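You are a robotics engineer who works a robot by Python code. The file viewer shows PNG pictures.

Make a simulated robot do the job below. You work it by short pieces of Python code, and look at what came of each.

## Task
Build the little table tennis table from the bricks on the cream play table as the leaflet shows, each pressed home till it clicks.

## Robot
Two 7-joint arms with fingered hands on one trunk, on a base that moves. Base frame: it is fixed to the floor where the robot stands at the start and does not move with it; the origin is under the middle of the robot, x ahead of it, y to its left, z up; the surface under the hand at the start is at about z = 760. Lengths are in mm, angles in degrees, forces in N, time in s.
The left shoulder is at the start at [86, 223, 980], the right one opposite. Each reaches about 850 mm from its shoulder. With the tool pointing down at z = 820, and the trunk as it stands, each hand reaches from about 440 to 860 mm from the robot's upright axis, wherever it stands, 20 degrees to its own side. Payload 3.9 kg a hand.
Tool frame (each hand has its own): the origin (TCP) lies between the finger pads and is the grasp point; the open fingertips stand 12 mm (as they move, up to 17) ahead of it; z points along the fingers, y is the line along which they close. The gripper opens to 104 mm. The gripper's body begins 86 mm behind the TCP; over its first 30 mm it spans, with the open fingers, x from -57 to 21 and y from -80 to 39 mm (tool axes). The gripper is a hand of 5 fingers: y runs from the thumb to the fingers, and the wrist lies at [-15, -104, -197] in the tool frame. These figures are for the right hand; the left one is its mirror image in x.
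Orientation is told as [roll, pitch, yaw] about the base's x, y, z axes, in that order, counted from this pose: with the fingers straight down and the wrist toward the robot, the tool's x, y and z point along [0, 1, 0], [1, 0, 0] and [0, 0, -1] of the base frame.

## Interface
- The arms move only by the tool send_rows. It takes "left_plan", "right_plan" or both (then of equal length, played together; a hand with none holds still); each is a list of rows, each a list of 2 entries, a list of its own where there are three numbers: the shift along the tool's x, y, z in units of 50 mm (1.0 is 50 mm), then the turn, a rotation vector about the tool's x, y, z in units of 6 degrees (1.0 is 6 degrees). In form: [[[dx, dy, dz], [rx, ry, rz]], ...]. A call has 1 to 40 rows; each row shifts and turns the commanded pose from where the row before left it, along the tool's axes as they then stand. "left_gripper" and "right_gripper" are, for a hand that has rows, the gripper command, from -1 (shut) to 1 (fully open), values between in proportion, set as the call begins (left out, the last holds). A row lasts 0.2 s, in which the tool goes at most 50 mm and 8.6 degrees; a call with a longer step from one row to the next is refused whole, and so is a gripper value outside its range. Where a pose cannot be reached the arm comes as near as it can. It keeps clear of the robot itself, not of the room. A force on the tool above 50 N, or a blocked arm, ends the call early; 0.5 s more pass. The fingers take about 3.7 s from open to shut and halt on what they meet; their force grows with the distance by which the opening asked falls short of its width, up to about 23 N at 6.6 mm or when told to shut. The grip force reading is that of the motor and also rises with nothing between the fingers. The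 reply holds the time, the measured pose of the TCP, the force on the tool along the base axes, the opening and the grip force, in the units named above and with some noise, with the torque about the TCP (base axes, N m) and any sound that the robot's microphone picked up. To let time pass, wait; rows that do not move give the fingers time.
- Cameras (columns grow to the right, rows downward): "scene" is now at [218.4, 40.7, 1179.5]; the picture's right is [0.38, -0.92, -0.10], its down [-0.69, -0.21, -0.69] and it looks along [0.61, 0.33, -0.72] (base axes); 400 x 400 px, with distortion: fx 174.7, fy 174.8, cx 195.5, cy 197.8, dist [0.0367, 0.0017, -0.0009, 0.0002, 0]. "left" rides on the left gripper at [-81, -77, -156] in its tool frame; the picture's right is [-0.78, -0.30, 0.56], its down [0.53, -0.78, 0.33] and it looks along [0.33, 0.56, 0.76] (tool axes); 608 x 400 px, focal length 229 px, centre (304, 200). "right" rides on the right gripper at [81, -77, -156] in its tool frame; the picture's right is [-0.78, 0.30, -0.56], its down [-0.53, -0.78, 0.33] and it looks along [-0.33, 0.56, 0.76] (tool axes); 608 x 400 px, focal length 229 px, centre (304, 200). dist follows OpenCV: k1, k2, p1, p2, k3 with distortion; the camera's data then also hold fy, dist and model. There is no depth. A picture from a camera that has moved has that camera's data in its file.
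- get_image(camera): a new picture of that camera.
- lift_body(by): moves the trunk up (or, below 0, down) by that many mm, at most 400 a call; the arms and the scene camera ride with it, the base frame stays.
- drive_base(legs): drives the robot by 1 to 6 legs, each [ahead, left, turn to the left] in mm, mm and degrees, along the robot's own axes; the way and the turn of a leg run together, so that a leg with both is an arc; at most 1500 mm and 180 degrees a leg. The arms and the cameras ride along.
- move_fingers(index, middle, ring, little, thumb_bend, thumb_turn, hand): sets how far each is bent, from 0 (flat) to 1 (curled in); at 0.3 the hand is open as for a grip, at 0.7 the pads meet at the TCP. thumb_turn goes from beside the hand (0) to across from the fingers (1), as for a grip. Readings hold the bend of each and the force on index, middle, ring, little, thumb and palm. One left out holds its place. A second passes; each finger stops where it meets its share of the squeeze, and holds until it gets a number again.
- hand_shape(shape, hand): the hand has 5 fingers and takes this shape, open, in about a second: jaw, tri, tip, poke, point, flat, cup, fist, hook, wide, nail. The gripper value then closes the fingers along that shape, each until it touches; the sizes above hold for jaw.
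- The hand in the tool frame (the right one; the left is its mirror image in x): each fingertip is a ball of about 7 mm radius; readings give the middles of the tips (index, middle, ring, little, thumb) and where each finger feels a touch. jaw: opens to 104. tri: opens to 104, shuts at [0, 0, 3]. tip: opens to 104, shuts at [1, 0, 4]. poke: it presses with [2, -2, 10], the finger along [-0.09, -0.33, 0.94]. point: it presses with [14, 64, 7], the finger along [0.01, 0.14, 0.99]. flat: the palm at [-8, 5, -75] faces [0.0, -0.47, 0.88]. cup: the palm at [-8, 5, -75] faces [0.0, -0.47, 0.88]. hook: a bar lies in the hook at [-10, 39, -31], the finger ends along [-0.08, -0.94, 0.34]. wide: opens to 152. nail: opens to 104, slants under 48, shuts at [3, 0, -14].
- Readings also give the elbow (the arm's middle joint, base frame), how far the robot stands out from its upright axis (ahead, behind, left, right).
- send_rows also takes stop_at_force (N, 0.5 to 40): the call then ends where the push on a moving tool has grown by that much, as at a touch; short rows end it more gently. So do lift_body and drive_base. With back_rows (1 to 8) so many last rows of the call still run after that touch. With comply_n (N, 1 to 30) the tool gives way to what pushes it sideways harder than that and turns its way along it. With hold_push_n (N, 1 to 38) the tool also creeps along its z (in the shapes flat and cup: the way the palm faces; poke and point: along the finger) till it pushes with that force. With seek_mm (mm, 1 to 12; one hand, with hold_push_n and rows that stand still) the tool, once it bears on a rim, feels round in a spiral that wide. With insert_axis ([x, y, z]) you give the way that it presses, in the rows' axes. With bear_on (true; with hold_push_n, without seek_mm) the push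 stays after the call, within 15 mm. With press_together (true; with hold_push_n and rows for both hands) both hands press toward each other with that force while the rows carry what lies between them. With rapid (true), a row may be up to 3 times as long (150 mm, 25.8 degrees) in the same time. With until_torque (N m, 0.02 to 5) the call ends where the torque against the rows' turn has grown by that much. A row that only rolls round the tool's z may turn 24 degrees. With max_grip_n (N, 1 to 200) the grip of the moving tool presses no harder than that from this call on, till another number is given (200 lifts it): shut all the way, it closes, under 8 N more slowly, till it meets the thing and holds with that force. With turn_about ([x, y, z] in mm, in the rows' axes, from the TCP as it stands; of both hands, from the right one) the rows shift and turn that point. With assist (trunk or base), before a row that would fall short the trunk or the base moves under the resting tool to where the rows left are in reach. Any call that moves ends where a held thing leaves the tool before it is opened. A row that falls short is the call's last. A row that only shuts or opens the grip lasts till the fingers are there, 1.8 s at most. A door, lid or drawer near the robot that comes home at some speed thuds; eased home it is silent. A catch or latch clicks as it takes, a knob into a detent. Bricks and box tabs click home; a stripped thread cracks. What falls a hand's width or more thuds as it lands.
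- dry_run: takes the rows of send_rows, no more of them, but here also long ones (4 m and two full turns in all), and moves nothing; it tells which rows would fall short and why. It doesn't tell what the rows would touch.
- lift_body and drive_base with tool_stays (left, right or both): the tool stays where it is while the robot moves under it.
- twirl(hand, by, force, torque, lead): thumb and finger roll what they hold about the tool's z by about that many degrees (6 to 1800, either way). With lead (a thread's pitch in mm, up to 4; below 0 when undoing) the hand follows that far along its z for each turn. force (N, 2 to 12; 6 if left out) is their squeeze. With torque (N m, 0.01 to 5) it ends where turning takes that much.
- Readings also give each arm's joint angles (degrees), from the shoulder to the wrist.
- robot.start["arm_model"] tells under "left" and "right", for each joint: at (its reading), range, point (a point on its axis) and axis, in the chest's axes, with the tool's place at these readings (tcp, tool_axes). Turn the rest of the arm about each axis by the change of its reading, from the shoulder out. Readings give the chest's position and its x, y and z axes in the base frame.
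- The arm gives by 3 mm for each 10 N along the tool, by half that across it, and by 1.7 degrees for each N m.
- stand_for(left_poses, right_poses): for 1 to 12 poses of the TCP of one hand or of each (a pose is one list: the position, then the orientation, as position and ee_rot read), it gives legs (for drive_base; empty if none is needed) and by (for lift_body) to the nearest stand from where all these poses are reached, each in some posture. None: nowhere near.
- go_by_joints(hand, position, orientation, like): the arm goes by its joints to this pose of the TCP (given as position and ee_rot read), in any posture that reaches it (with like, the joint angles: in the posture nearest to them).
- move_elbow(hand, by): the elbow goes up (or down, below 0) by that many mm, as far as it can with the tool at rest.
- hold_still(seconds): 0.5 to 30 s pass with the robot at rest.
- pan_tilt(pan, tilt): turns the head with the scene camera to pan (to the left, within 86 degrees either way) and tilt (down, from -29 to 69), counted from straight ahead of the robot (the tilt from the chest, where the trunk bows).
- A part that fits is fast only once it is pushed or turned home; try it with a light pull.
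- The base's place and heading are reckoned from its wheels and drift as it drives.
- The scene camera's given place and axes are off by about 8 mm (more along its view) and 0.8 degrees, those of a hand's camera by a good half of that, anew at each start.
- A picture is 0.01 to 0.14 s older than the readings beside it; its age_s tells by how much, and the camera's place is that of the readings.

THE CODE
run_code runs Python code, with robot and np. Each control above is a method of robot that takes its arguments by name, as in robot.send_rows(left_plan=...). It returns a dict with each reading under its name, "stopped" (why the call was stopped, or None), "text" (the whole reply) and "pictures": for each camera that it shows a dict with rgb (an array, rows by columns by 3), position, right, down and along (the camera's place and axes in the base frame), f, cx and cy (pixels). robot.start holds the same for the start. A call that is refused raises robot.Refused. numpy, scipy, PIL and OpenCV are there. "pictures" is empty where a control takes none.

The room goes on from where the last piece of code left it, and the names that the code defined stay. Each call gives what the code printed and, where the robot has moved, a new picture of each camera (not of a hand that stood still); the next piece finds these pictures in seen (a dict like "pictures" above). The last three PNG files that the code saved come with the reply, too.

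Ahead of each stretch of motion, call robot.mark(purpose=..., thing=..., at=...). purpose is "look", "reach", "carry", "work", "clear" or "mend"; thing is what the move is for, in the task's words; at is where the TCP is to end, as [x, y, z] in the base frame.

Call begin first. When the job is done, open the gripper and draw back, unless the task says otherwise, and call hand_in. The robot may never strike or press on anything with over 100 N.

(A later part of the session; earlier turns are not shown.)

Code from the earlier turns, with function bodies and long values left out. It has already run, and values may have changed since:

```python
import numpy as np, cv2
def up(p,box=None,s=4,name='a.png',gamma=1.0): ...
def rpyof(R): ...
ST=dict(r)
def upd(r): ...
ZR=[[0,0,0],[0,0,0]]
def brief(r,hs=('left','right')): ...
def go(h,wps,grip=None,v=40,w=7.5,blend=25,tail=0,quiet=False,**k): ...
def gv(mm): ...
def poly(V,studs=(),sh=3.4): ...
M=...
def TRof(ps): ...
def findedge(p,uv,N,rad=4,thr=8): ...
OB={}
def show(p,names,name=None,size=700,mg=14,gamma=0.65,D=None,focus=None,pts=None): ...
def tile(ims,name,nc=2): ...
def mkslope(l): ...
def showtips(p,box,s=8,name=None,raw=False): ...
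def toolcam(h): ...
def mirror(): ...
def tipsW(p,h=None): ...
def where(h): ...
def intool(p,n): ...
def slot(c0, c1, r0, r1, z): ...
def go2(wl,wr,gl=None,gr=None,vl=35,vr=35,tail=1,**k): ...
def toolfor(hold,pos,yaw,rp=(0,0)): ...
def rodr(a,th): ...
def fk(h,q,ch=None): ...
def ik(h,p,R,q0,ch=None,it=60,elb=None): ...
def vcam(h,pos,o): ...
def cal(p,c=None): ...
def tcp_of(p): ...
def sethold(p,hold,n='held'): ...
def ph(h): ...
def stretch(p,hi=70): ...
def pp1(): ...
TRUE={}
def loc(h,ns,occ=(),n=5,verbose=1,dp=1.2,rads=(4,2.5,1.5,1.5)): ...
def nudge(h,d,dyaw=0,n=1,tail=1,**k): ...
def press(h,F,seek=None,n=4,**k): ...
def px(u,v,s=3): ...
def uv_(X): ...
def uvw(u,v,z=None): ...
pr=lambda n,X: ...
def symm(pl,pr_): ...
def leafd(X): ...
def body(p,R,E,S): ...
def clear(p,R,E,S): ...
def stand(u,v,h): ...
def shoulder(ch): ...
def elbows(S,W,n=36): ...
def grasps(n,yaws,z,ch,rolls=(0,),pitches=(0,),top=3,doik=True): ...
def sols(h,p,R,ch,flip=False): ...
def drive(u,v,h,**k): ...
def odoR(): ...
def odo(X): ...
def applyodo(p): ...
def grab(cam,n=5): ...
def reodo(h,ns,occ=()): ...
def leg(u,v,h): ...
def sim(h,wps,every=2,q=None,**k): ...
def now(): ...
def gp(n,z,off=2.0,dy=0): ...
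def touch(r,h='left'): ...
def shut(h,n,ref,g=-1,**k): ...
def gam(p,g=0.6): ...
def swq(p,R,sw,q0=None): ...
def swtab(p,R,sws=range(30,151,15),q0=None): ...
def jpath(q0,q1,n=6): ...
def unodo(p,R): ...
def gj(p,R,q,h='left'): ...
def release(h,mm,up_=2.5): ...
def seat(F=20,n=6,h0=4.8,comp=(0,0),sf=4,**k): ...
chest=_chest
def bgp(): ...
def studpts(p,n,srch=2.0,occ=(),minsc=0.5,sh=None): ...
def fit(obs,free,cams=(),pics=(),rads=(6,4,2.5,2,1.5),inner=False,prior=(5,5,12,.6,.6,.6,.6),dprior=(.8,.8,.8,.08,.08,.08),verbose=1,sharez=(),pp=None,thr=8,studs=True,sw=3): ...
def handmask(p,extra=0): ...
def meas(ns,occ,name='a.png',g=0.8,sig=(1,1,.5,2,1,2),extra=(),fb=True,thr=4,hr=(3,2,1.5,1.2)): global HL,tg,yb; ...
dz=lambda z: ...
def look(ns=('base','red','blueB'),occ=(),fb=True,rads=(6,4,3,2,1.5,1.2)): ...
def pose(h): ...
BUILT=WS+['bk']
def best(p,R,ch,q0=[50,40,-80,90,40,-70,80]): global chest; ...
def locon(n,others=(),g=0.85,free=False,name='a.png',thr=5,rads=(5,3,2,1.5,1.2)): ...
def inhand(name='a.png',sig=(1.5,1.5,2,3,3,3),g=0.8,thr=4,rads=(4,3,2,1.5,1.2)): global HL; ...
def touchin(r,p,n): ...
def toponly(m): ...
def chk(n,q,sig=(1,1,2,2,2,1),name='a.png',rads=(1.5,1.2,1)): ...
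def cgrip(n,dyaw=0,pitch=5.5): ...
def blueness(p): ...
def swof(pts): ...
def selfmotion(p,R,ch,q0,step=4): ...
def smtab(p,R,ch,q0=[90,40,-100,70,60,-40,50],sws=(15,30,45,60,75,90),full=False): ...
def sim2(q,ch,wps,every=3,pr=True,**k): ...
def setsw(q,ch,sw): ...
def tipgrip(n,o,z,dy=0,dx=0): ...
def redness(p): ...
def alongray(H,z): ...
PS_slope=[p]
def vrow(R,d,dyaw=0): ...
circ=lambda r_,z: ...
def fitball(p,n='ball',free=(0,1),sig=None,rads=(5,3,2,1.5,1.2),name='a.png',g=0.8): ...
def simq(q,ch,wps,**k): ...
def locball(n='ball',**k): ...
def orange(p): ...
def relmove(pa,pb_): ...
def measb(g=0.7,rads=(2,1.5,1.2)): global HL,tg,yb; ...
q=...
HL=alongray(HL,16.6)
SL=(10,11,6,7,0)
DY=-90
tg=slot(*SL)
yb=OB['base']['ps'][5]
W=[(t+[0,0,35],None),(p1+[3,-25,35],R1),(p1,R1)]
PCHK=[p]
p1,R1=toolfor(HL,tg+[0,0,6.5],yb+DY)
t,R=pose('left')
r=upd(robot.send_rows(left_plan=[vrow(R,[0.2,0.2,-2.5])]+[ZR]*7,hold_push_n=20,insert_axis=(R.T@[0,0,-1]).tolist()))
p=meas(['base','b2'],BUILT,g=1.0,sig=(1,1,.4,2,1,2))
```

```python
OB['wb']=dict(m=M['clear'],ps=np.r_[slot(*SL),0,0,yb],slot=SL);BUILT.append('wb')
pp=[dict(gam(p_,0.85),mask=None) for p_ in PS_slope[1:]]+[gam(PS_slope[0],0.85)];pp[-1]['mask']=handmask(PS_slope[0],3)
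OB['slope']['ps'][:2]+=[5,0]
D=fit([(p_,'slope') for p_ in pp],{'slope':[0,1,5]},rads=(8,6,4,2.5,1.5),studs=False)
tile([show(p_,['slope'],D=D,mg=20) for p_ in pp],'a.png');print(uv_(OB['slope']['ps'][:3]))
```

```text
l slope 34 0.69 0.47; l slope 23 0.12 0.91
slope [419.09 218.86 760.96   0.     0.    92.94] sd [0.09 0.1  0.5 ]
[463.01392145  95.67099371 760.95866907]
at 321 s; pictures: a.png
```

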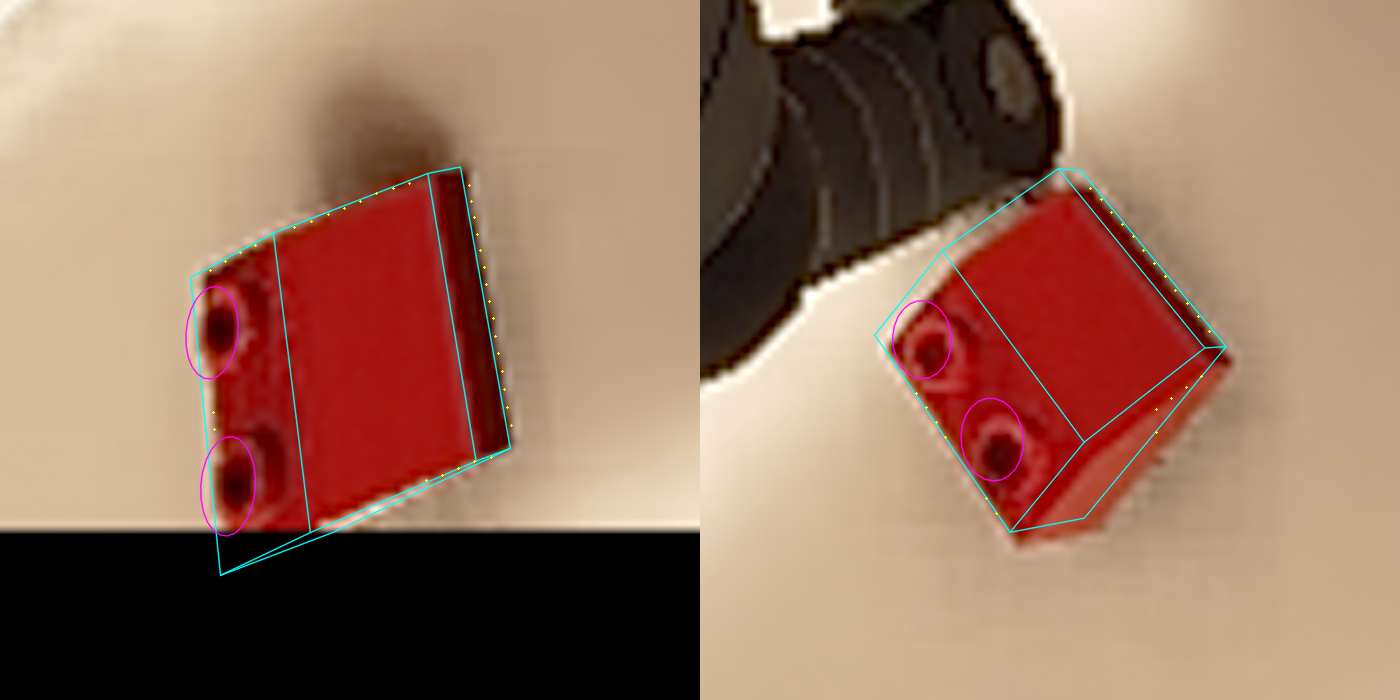

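```python
OB['slope']['ps'][:2]=[417,218];t,R=pose('left')
robot.mark(purpose='clear',thing='white 2x2 brick',at=unodo(t+[0,0,90],R)[0].tolist())
r=upd(robot.send_rows(left_plan=[vrow(R,[0,0.6,4.5]),ZR,ZR,ZR],left_gripper=gv(47)));print(r['left_finger_gap'],r['left_finger forces'],r['left_ft_force'],[l for l in r['text'].split('\n') if 'heard' in l])
osl=(0,-1,OB['slope']['ps'][5]-90);psl=tipgrip('slope',osl,12.5,dx=3)
robot.mark(purpose='reach',thing='red 2x2 slope',at=unodo(psl,R)[0].tolist())
W=[(t+[0,0,92],None),(np.array([470,100,880]),(0,0,-25)),(psl+[-3,-8,70],osl),(psl+[0,0,36],osl)];print(simq(ST['left_joint angles'],chest(),W))
r=go('left',W,tail=1);now()
OB['slope']['inner']=True
q=locon('slope',free=True,g=0.8,rads=(6,4,3,2,1.5,1.2))
```

```text
48.2 [0.0, 0.0, 0.0, 0.0, 4.3, 0.1] [-0.5, -0.8, 3.2] []
(array([ 29.81856092,  59.28076478, -96.0512111 , 131.3294909 , -13.4364887 , -75.97951913, 101.18034777]), 38, array([96, 38, 39,  6, 69, 34, 71]), 0, 20, 90)
t 326.8 stopped: None
left [411.6, 219.2, 811.7] [-0.2, -0.9, 3.5] F [0.2, -0.7, 1.0] T [0.0, 0.02, 0.03] gap 46.8 gf 0.0 ff [0.0, 0.0, 0.1, 0.0, 0.0, 0.0]
   tips [[0.2, 31.4, 4.0], [9.4, -4.0, -47.2], [25.2, -6.7, -55.2], [36.8, -8.0, -61.9], [0.2, -32.3, 3.4]] 
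   q [28.0, 59.0, -94.5, 131.6, -14.1, -76.6, 100.6] elbow [276.9, 509.7, 1114.4]
  >> left joints allow a turn about the tool's z of: [80.0, -50.0]
tcp [415.3 222.3 812.9] [-0.2 -1.   3.3] uv [460. 100. 813.] elbow uv [ 413.  416. 1114.] clear [ 41. 424.] chest z 1277.6
l slope 76 0.14 0.97; l slope* 1 0.19 1.00
slope [417.72 218.94 760.96   0.     0.    92.88] sd [2.56 2.56 0.42]
pic left [ 0.05  0.06 -0.96 -0.   -0.    0.  ] sd [2.5  2.5  0.57 0.1  0.1  0.25]
tips in part frame [[3.9, -29.3, 47.6], [3.5, 34.4, 47.1]]
at 327 s; pictures: scene, left, a.png
```

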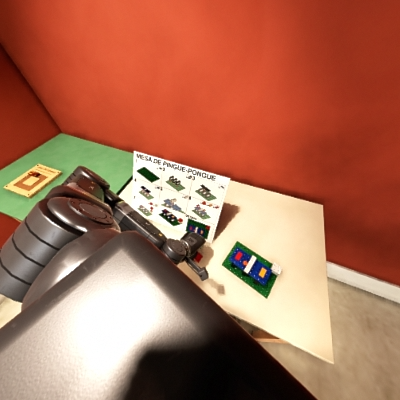

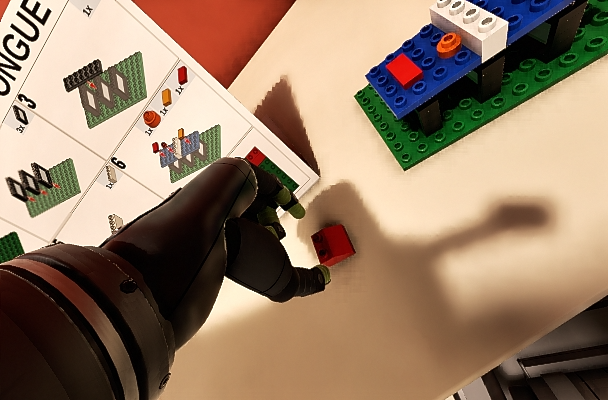

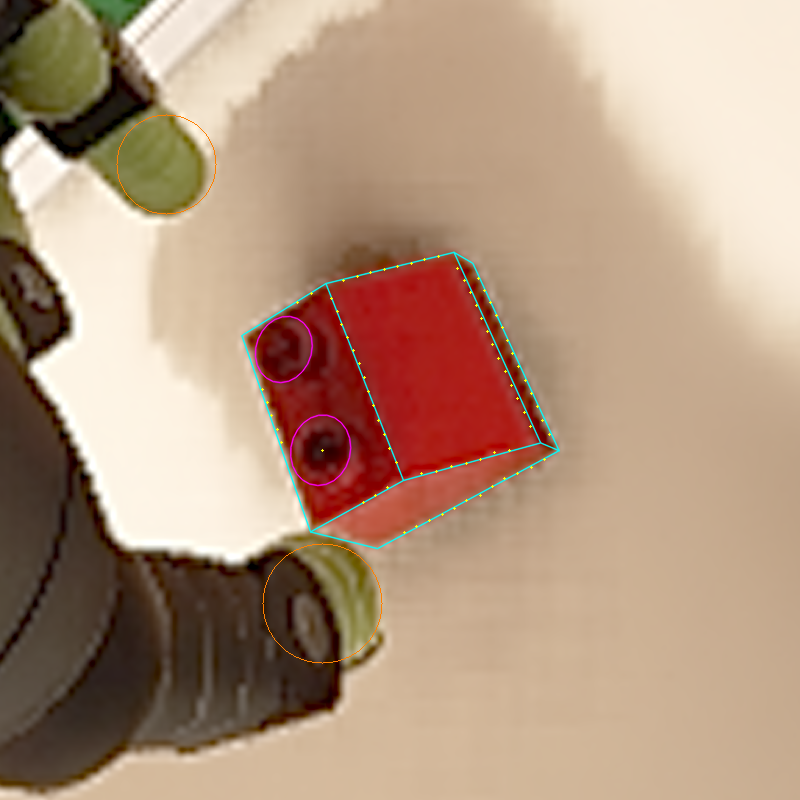

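```python
q0=q;osl=(0,-1,OB['slope']['ps'][5]-90);psl=tipgrip('slope',osl,13,dx=2.5,dy=-0.5)
q=look(['base','b1'],occ=BUILT,rads=(8,6,4,3,2,1.5,1.2));show(q,['base','b1','rt','bl','nt'],'c.png',D=q['D'],focus=['base']);PCHK.append(q);TRUE['left']=q0
r=go('left',[(psl,osl)],v=16,grip=gv(42),tail=1,quiet=True);now()
q=locon('slope',free=True,g=0.8,rads=(4,3,2,1.5,1.2),name='b.png');tb,Rb=TRof(OB['slope']['ps']);tt=(tipsW(q)[[0,4]]-tb)@Rb
if 11<tt[:,2].mean()<15 and abs(tt[:,0].mean()-2.5)<2.5:
    r=upd(robot.send_rows(left_plan=[ZR],left_gripper=-1));brief(r,['left'])
    q=locon('slope',free=True,g=0.8,rads=(4,3,2,1.5,1.2));print(touchin(r,q,'slope'))
```

```text
l base 170 0.08 1.00; l base* 20 0.15 1.00; l b1 161 0.29 0.83; l b1* 11 0.05 1.00
base [517.96  31.42 760.96   0.     0.     0.27] sd [2.03 2.06 0.15]
pic left [0.26 0.31 0.13 0.05 0.23 0.01] sd [2.   2.   0.13 0.03 0.04 0.15]
tcp [420.3 221.7 775.5] [-0.1 -1.1  2.7] uv [465.  98. 776.] elbow uv [ 408.  405. 1100.] clear [ 18. 419.] chest z 1277.6
l slope 81 0.11 1.00; l slope* 1 0.55 0.50
slope [418.4  218.82 760.96   0.     0.    92.31] sd [2.55 2.55 0.37]
pic left [ 0.06  0.07 -0.2  -0.    0.02  0.  ] sd [2.5  2.5  0.44 0.1  0.1  0.25]
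tips in part frame [[2.6, -30.3, 12.1], [2.7, 27.2, 11.8]]
t 329.4 stopped: None
left [415.3, 218.1, 779.2] [0.0, -1.0, 3.0] F [0.3, 0.1, 0.2] T [-0.02, 0.01, -0.02] gap 23.4 gf 22.6 ff [21.6, 0.0, 0.0, 0.0, 21.6, 0.0]
   tips [[-0.3, 19.4, 3.7], [7.6, -4.4, -54.1], [24.9, -8.2, -61.2], [35.8, -8.1, -67.3], [0.4, -21.3, 2.9]] 
   q [25.9, 56.2, -94.5, 124.4, -16.4, -72.5, 102.2] elbow [274.9, 497.4, 1100.1]
  >> left_mean force: [-0.18, 0.1, 0.12]
  >> left_touch: [[0.3, 14.8, 3.7], -, -, -, [0.5, -15.6, 2.8]]
  >> right_mean force: [0.05, 0.16, -0.19]
  >> left joints allow a turn about the tool's z of: [90.0, -60.0]
l slope 56 0.11 0.96; l slope* 2 0.43 0.50
slope [419.76 219.32 760.96   0.     0.    91.7 ] sd [2.56 2.55 0.39]
pic left [ 0.02  0.07 -0.58  0.    0.02  0.  ] sd [2.5  2.5  0.5  0.1  0.1  0.25]
tips in part frame [[2.3, -19.9, 11.8], [2.2, 20.8, 11.9]]
[[2.8, -15.3, 11.8], None, None, None, [2.4, 15.2, 12.1]]
at 329 s; pictures: scene, left, c.png, b.png, a.png
```

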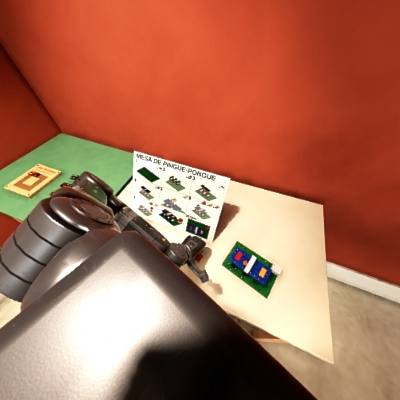

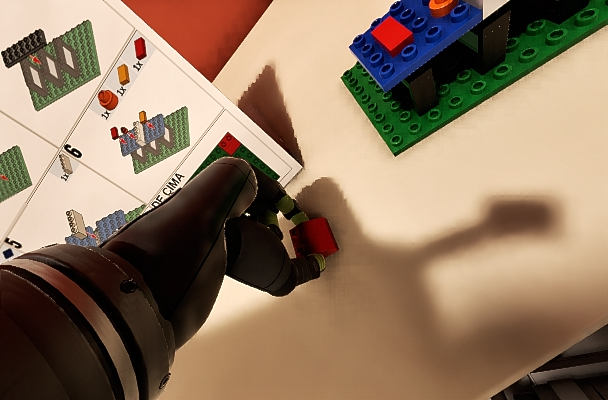

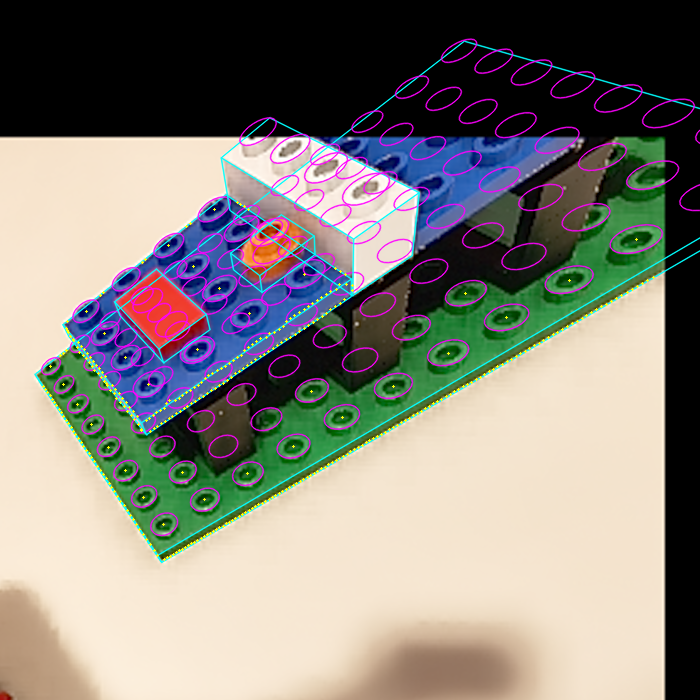

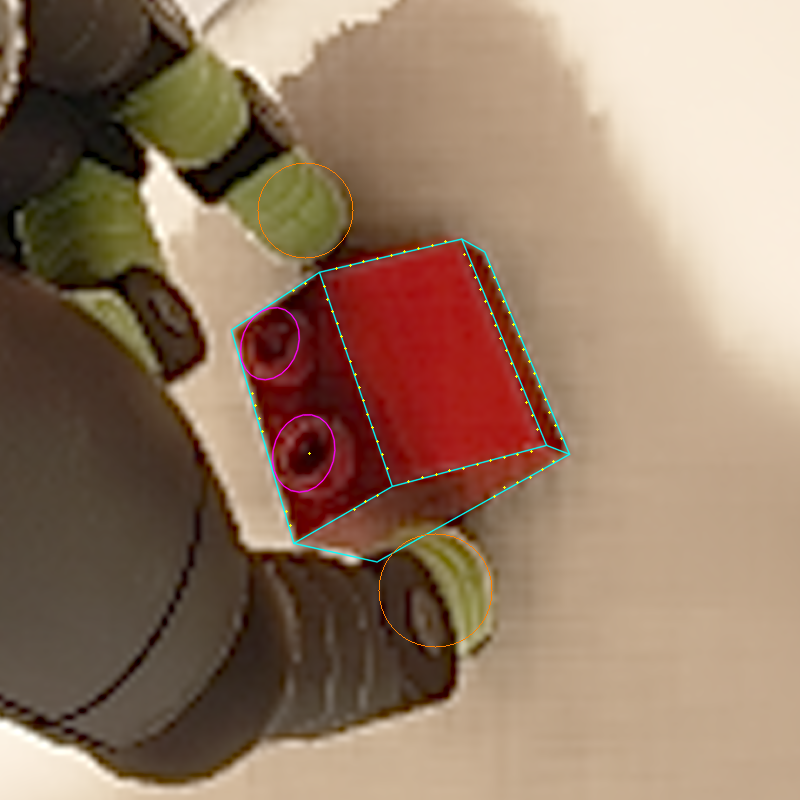

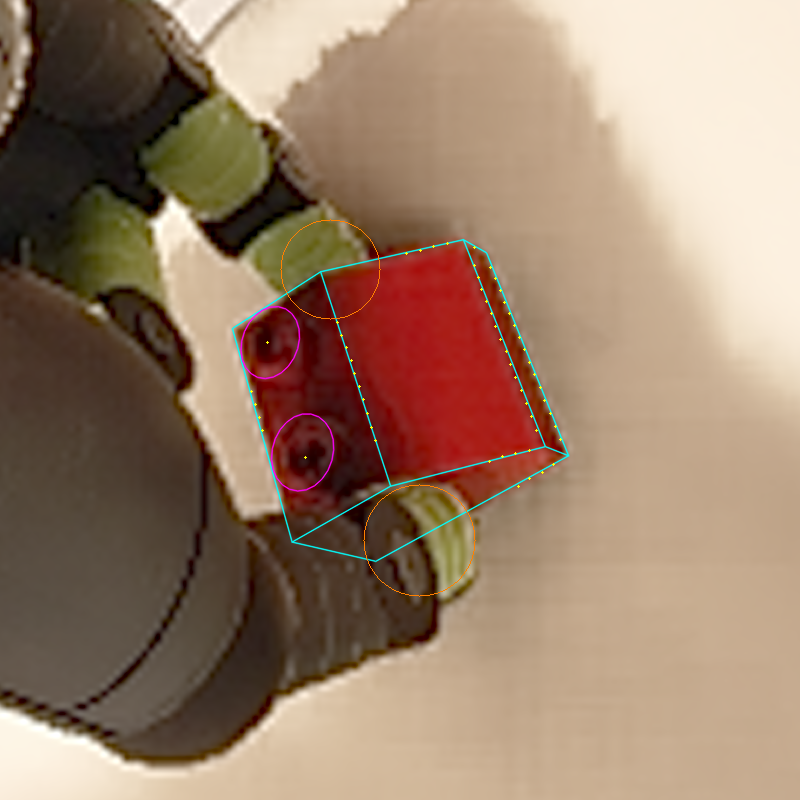

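```python
up(q,(195,115,300,195),8,'c.png')
OB['held'].update(m=M['slope'],ps=OB['slope']['ps'].copy(),inner=True);HL=intool(q,'held');ph(HL)
SL=(10,11,6,7,19.2);DY=0;tg=slot(*SL);yb=OB['base']['ps'][5];p1,R1=toolfor(HL,tg+[0,0,19],yb+DY);t,R=pose('left');print(rpyof(R1))
robot.mark(purpose='carry',thing='red 2x2 slope',at=unodo(p1-[0,0,19],R1)[0].tolist())
W=[(t+[-4,-8,75],None),(np.array([470,100,890]),(0,0,-25)),(p1+[0,5,60],R1),(p1,R1)];print(simq(ST['left_joint angles'],chest(),W))
r=go('left',W,v=32,tail=1);now()
p=meas(['base','b2'],BUILT,g=0.8,sig=(1.5,1.5,.5,3,3,3))
```

```text
in tool [-2.18 -0.72 15.17] obj rpy at tool ref [ 1.06 -0.08 88.97]
[ -0.09406724  -1.05684822 -88.6996099 ]
(array([  68.06263433,   16.29719537, -107.32935671,   79.17091046,   93.2579852 ,  -28.79643325,  -31.87622008]), 30, array([93, 39, 39,  6, 71, 34, 71]), 0, 18, 85)
t 333.7 stopped: None
left [563.8, -51.2, 820.5] [-0.3, -0.8, -88.4] F [0.7, -1.1, 0.5] T [-0.02, 0.01, -0.03] gap 23.4 gf 22.9 ff [21.4, 0.1, 0.0, 0.0, 21.5, 0.0]
   tips [[-0.3, 19.4, 3.7], [8.3, -2.1, -57.9], [25.3, -3.9, -65.6], [37.6, -4.7, -70.0], [0.4, -21.3, 2.9]] 
   q [67.7, 16.7, -106.7, 80.3, 90.9, -29.4, -29.8] elbow [480.7, 311.0, 1148.6]
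  >> left_touch: [[-0.3, 14.6, 3.7], -, -, -, [-0.5, -15.8, 3.3]]
  >> left joints allow a turn about the tool's z of: [90.0, 0.0]
tcp [567.4 -48.6 819.4] [ -0.2  -0.7 -88.5] uv [ 532. -202.  819.] elbow uv [ 554.  169. 1149.] clear [ 87. 328.] chest z 1278.1
l base 214 0.09 0.87; l base* 7 0.10 1.00; l b2 166 0.27 0.86; l b2* 14 0.12 1.00
base [519.83  31.72 760.96   0.     0.     0.32] sd [2.   2.   0.15]
pic left [ 0.66  0.42  0.68 -0.06  0.15  0.  ] sd [2.   2.   0.07 0.04 0.03 0.15]
l held 55 0.07 1.00; l held* 2 0.34 0.75
held [565.34 -47.7  804.76   0.15   0.65   0.7 ] sd [0.17 0.25 0.36 0.59 0.47 0.37]
in tool [-2.25 -0.91 15.16] obj rpy at tool ref [ 0.92  0.29 89.22]
ERR [-2.93  0.32 18.2   0.15  0.65  0.38]
at 334 s; pictures: scene, left, c.png, a.png
```

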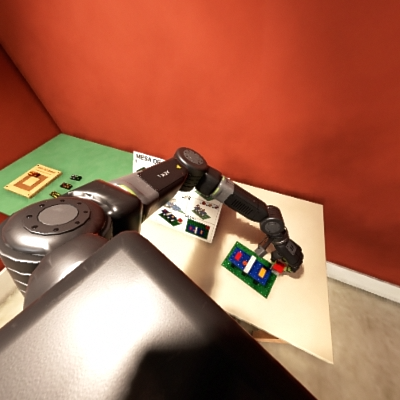

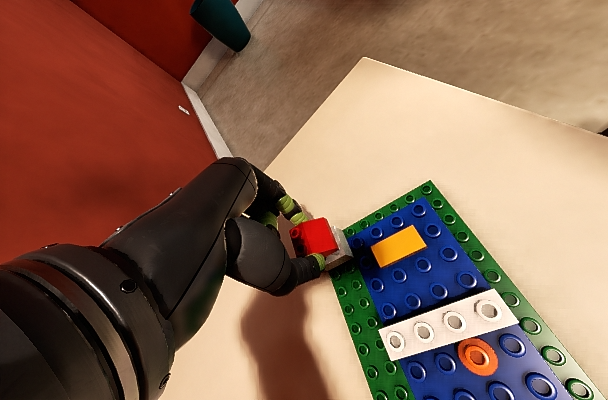

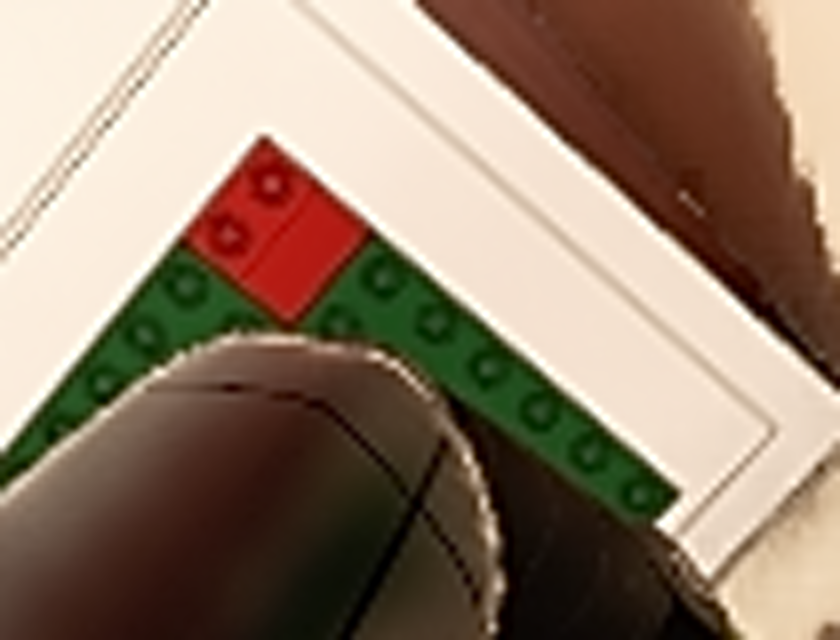

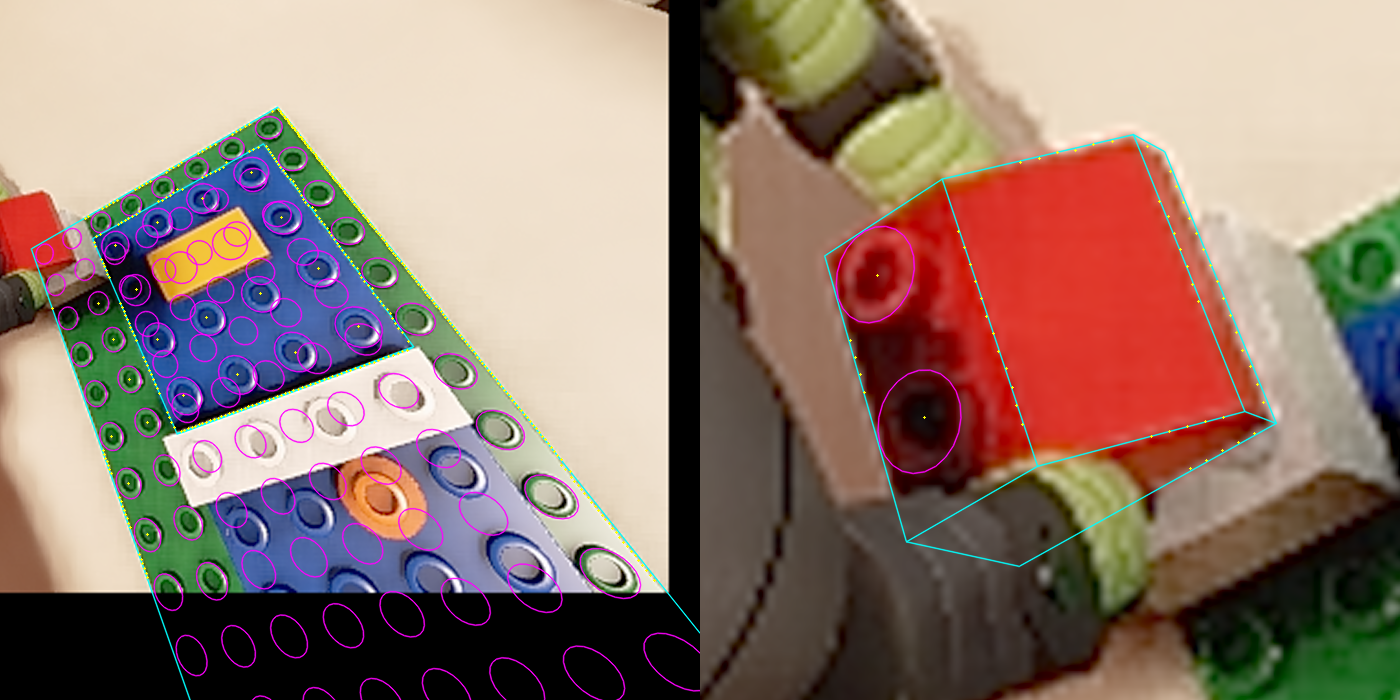

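```python
p1,R1=toolfor(HL,tg+[0,0,6.5],yb+DY)
r=go('left',[(p1,R1)],v=7,tail=1,quiet=True);print(r['left_ft_force'],r['left_finger forces'],touch(r))
p=meas(['base','b2'],BUILT,g=0.8,sig=(1,1,.4,2,2,2))
```

```text
[0.5, -0.3, -0.1] [22.2, 0.0, 0.0, 0.0, 22.3, 0.0] [[0.4, 14.8, 3.9], None, None, None, [-1.4, -15.1, 3.7]]
l base 221 0.07 0.91; l base* 6 0.14 1.00; l b2 115 0.23 0.90; l b2* 14 0.07 1.00
base [521.56  30.45 760.96   0.     0.     0.38] sd [2.   2.   0.15]
pic left [ 0.76  0.2  -0.34 -0.01  0.11  0.  ] sd [2.   2.   0.07 0.04 0.02 0.15]
l held 58 0.04 0.98; l held* 2 0.47 0.50
held [569.39 -49.17 793.25  -0.64   0.47   2.34] sd [0.16 0.22 0.31 0.59 0.44 0.34]
in tool [-3.07 -0.54 15.12] obj rpy at tool ref [ 0.54  0.96 91.32]
ERR [-0.71  0.06  6.69 -0.64  0.47  1.96]
at 335 s; pictures: scene, left, a.png
```

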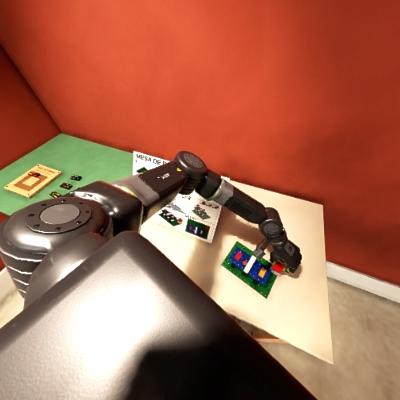

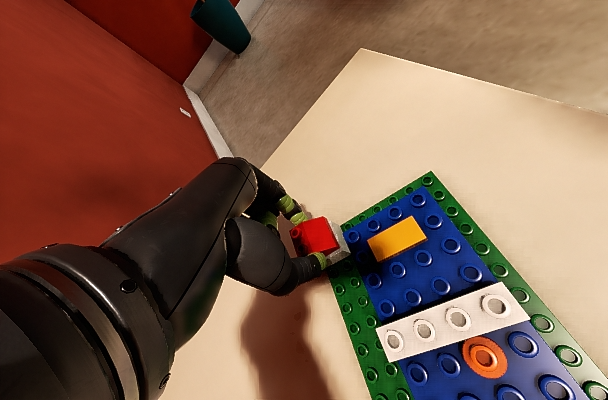

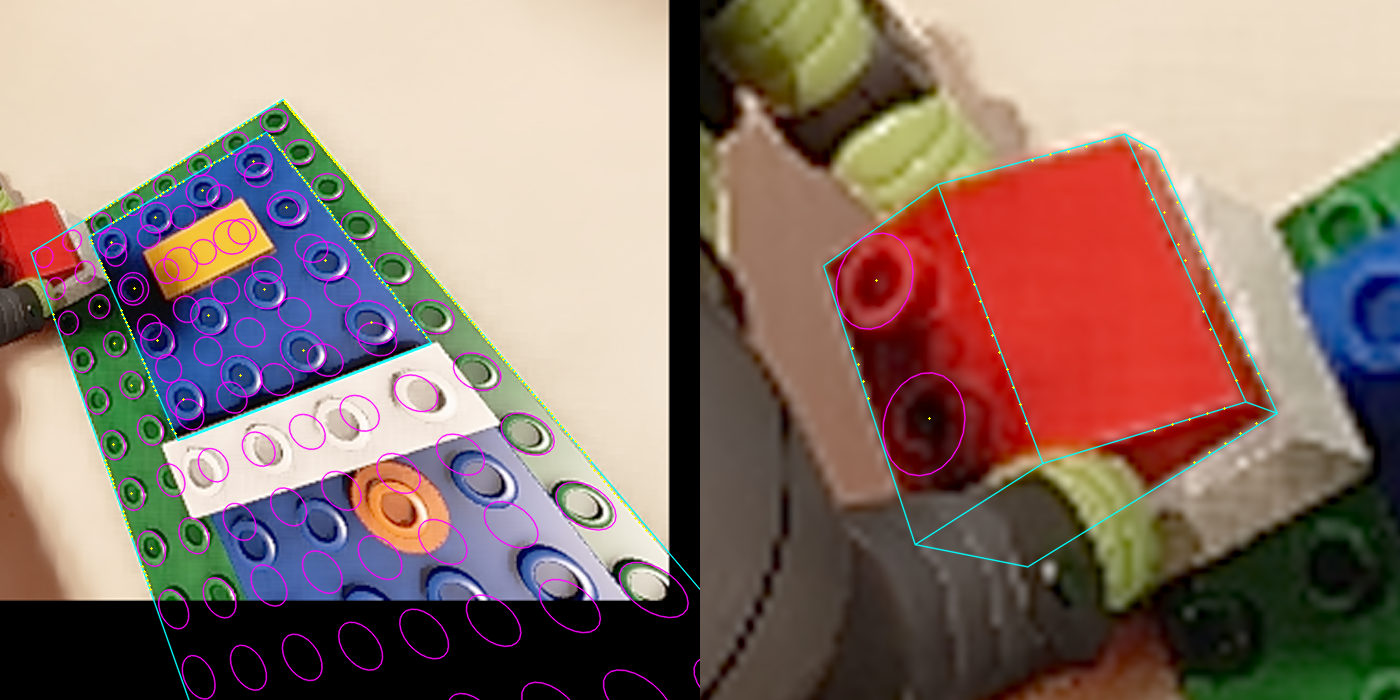

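```python
t,R=pose('left');robot.mark(purpose='work',thing='red 2x2 slope',at=unodo(t-[0,0,6.7],R)[0].tolist())
r=upd(robot.send_rows(left_plan=[vrow(R,[0.6,-0.1,-1.0],-1.7)]+[ZR]*7,hold_push_n=20,insert_axis=(R.T@[0,0,-1]).tolist()));brief(r,['left'])
p=meas(['base','b2'],BUILT,g=0.8,sig=(1,1,.6,2,2,2))
```

```text
t 336.8 stopped: None
left [568.6, -53.5, 800.0] [0.8, -1.3, -90.3] F [-3.8, 5.2, 20.4] T [0.11, 0.0, 0.0] gap 24.8 gf 23.1 ff [22.1, 0.0, 0.0, 0.1, 26.7, 0.1]
   tips [[0.1, 17.4, 2.8], [8.3, -2.1, -57.9], [25.3, -3.9, -65.6], [37.6, -4.7, -70.0], [-1.3, -20.6, 2.6]] 
   q [64.0, 15.2, -104.6, 75.0, 94.1, -29.9, -38.9] elbow [474.3, 302.7, 1131.5]
  >> left_mean force: [-1.94, 3.54, 15.47]
  >> left_touch: [[-0.4, 15.6, 3.1], -, -, -, [-1.1, -17.6, 3.5]]
  >> right_mean force: [-0.09, -0.02, 0.13]
  >> left joints allow a turn about the tool's z of: [70.0, 0.0]
  >> heard: click
l base 225 0.07 0.93; l base* 6 0.13 0.92; l b2 112 0.28 0.77; l b2* 14 0.08 1.00
base [520.26  30.51 760.96   0.     0.     0.34] sd [2.   2.   0.15]
pic left [0.8  0.2  0.41 0.01 0.09 0.  ] sd [2.   2.   0.06 0.04 0.02 0.15]
l held 59 0.09 0.98; l held* 2 0.44 0.50
held [569.36 -50.3  785.2   -0.66   0.44  -0.32] sd [0.17 0.28 0.41 0.63 0.48 0.38]
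in tool [-2.87 -0.51 14.51] obj rpy at tool ref [ 0.68  1.14 90.24]
ERR [ 0.63 -1.09 -1.36 -0.66  0.44 -0.67]
at 337 s; pictures: scene, left, a.png
```

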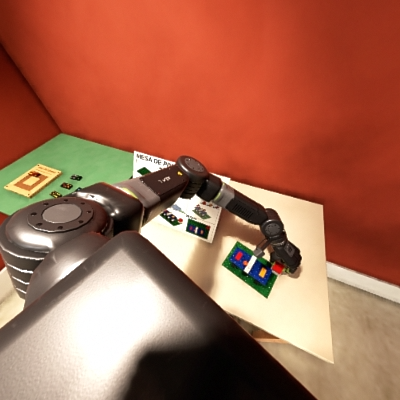

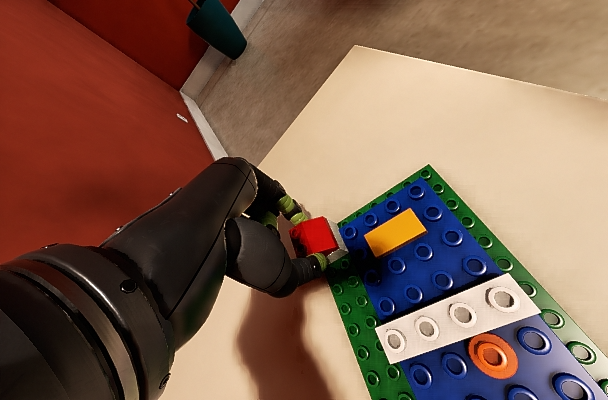

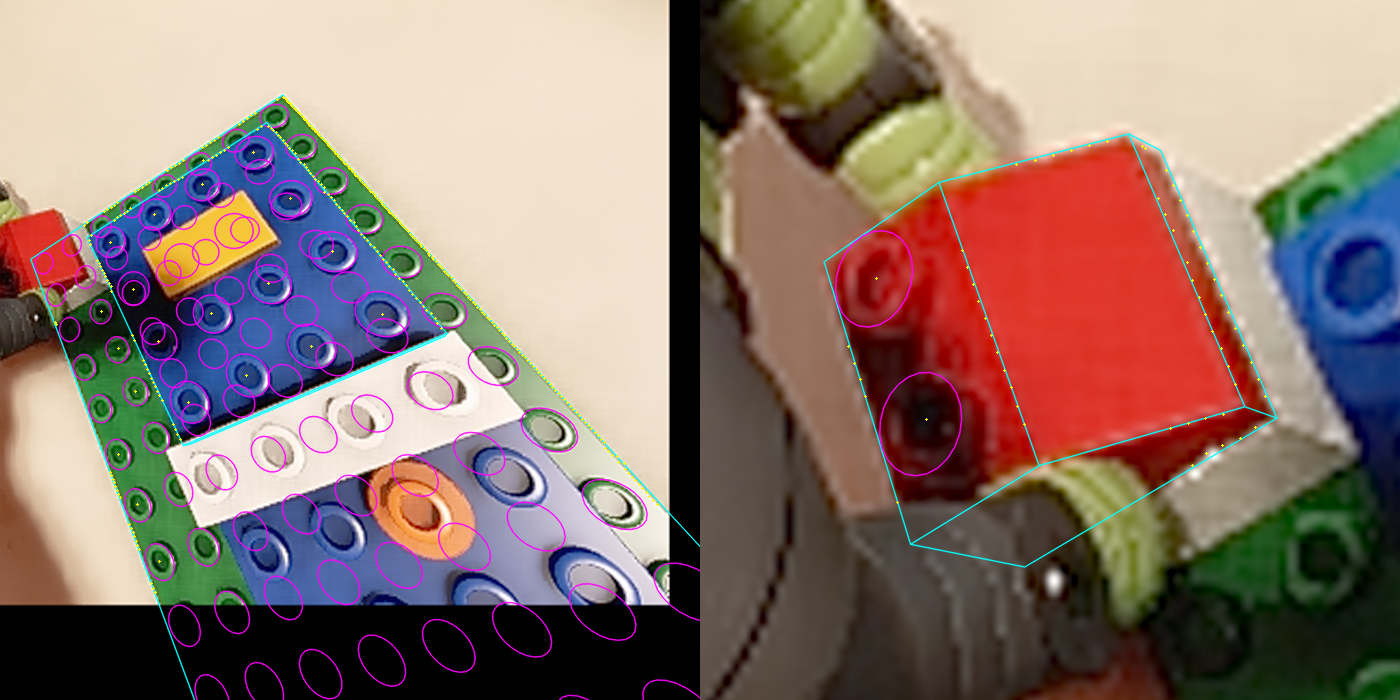

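```python
OB['sl']=dict(m=M['slope'],ps=np.r_[slot(*SL),0,0,yb],slot=SL,inner=True);BUILT.append('sl')
t,R=pose('left');pe=np.array([500,60,950.]);robot.mark(purpose='clear',thing='finished table tennis table',at=unodo(pe,R)[0].tolist())
W=[(t+[0,0,75],None),(pe,(0,0,-35))];print(simq(ST['left_joint angles'],chest(),W))
r=upd(robot.send_rows(left_plan=[vrow(R,[-0.5,0.7,4.5]),ZR,ZR],left_gripper=gv(48)));print(r['left_finger_gap'],r['left_finger forces'],r['left_ft_force'],[l for l in r['text'].split('\n') if 'heard' in l])
r=go('left',W,grip=1,v=30,tail=1);now()
q=look(['base','b2','b1'],occ=BUILT,rads=(6,4,3,2,1.5,1.2));show(q,['b1','b2','rt','yt','bl','nt','wb','sl'],'a.png',focus=['base','sl','b1'],size=1000,gamma=0.9);show(q,[],'b.png',focus=['base','sl','b1'],size=1000,gamma=0.9)
```

```text
(array([ 67.24447378,  40.27163908, -96.26055484, 131.68729389,  29.2614085 , -69.43460588,  67.71342969]), 88, array([ 93,  39,  38,  12,  71,  46, 104]), 0, 21, 96)
48.5 [0.0, 0.1, 0.0, 0.0, 0.0, 0.0] [-0.4, -0.2, 1.1] []
t 341.8 stopped: None
left [497.3, 56.7, 948.9] [0.0, 0.2, -35.0] F [0.5, -0.1, 0.0] T [-0.03, 0.0, -0.01] gap 104.1 gf 0.1 ff [0.0, 0.0, 0.0, 0.1, 0.0, 0.0]
   tips [[0.1, 59.2, 1.8], [7.6, -3.4, -46.6], [25.3, -7.4, -54.4], [36.4, -7.5, -61.9], [0.4, -58.3, 2.7]] 
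   q [65.7, 40.2, -94.5, 131.9, 29.4, -70.4, 66.4] elbow [428.3, 430.1, 1170.1]
  >> left joints allow a turn about the tool's z of: [230.0, -100.0]
tcp [500.   59.  948.1] [ -0.1   0.3 -35.2] uv [497. -80. 948.] elbow uv [ 537.  298. 1170.] clear [142. 365.] chest z 1277.1
l base 156 0.05 1.00; l base* 18 0.10 0.97; l b2 75 0.22 0.97; l b2* 12 0.11 1.00; l b1 88 0.20 0.83; l b1* 11 0.13 0.91
base [518.21  30.46 760.96   0.     0.     0.4 ] sd [2.02 2.05 0.15]
pic left [0.15 0.11 0.2  0.03 0.03 0.  ] sd [2.   2.   0.16 0.05 0.04 0.15]
at 342 s; pictures: scene, left, a.png, b.png
```

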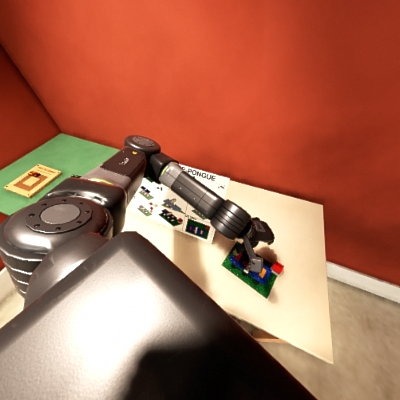

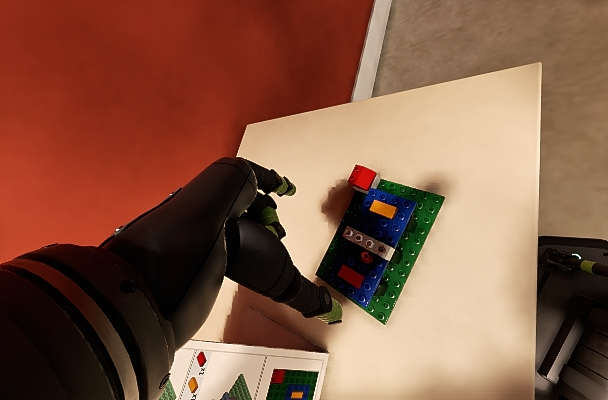

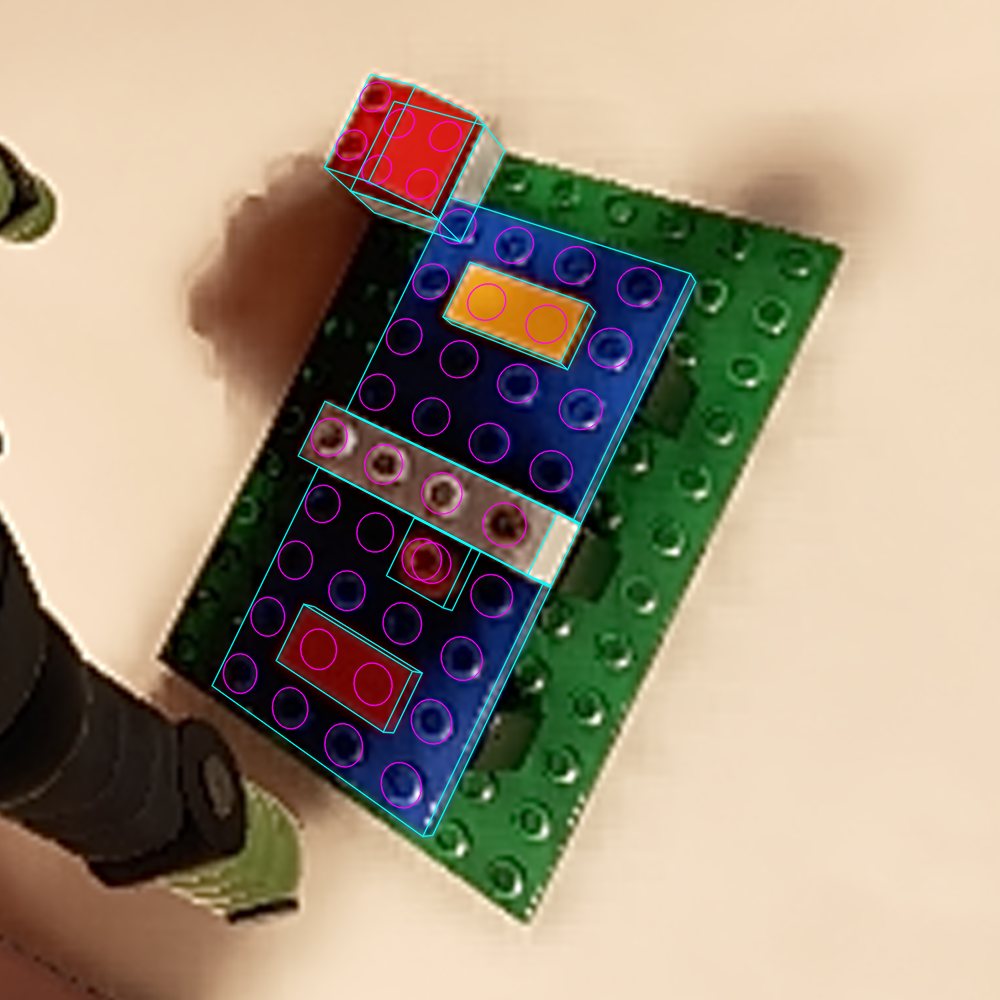

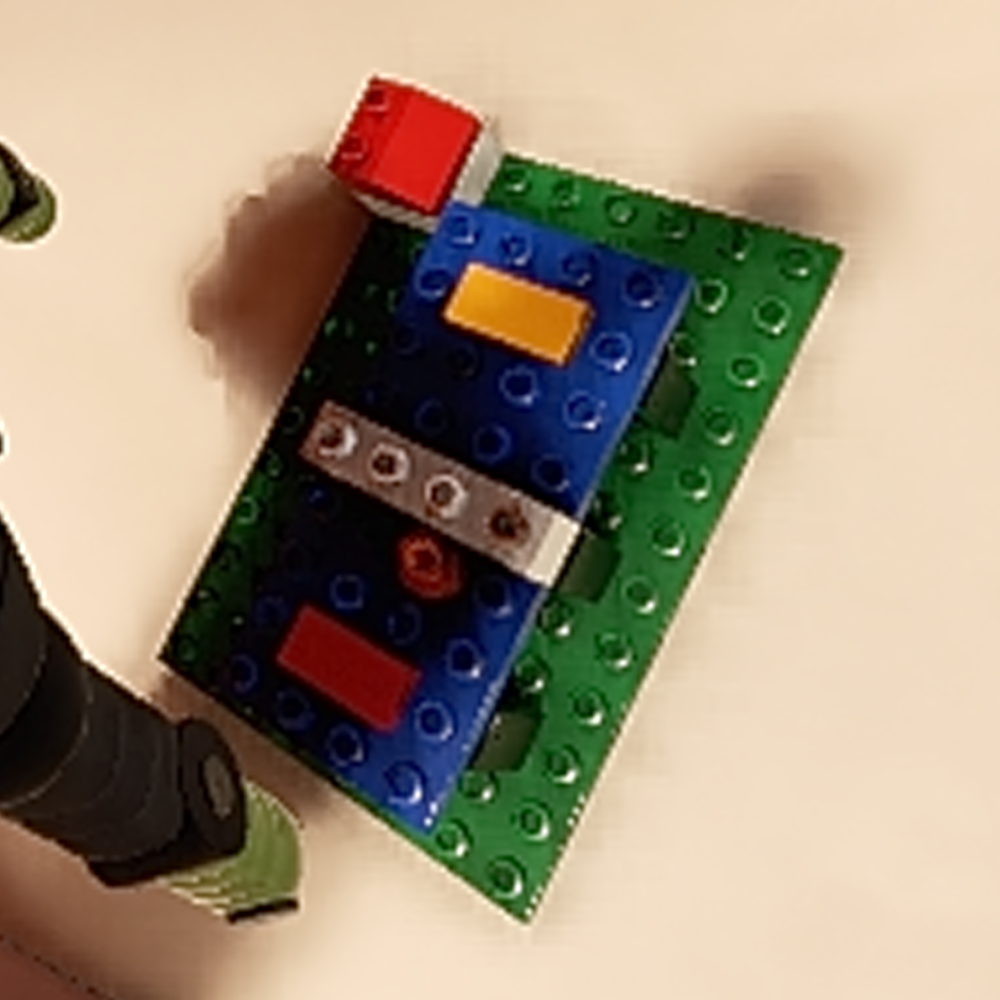

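```python
views=[q,PCHK[2],gam(PCHK[0],0.85),gam(PCHK[1],0.85)]
for n in ['b1','b2','nt','rt','yt','wb','sl']:
    s=OB[n].pop('slot');OB[n]['ps']=np.r_[slot(*s),0,0,OB['base']['ps'][5]];z0=OB[n]['ps'][2]
    fit([(q,n,BUILT)],{n:[2]},rads=(2,1.5,1.2),verbose=0,thr=5);print(n,'dz %.2f'%(OB[n]['ps'][2]-z0));OB[n]['slot']=s;OB[n]['ps'][2]=z0
print('baseplate moved',np.hypot(OB['base']['ps'][0]-540.2,OB['base']['ps'][1]-19.5).round(1))
pr=grab('right',6);up(pr,(0,20,330,240),4,'a.png')
ps=grab('scene',6);up(ps,(0,120,400,380),3,'b.png')
```

```text
b1 dz -0.07
b2 dz -0.04
nt dz -0.55
rt dz 0.81
yt dz 1.09
wb dz -2.00
sl dz -0.39
baseplate moved 24.6
at 342 s; pictures: a.png, b.png
```

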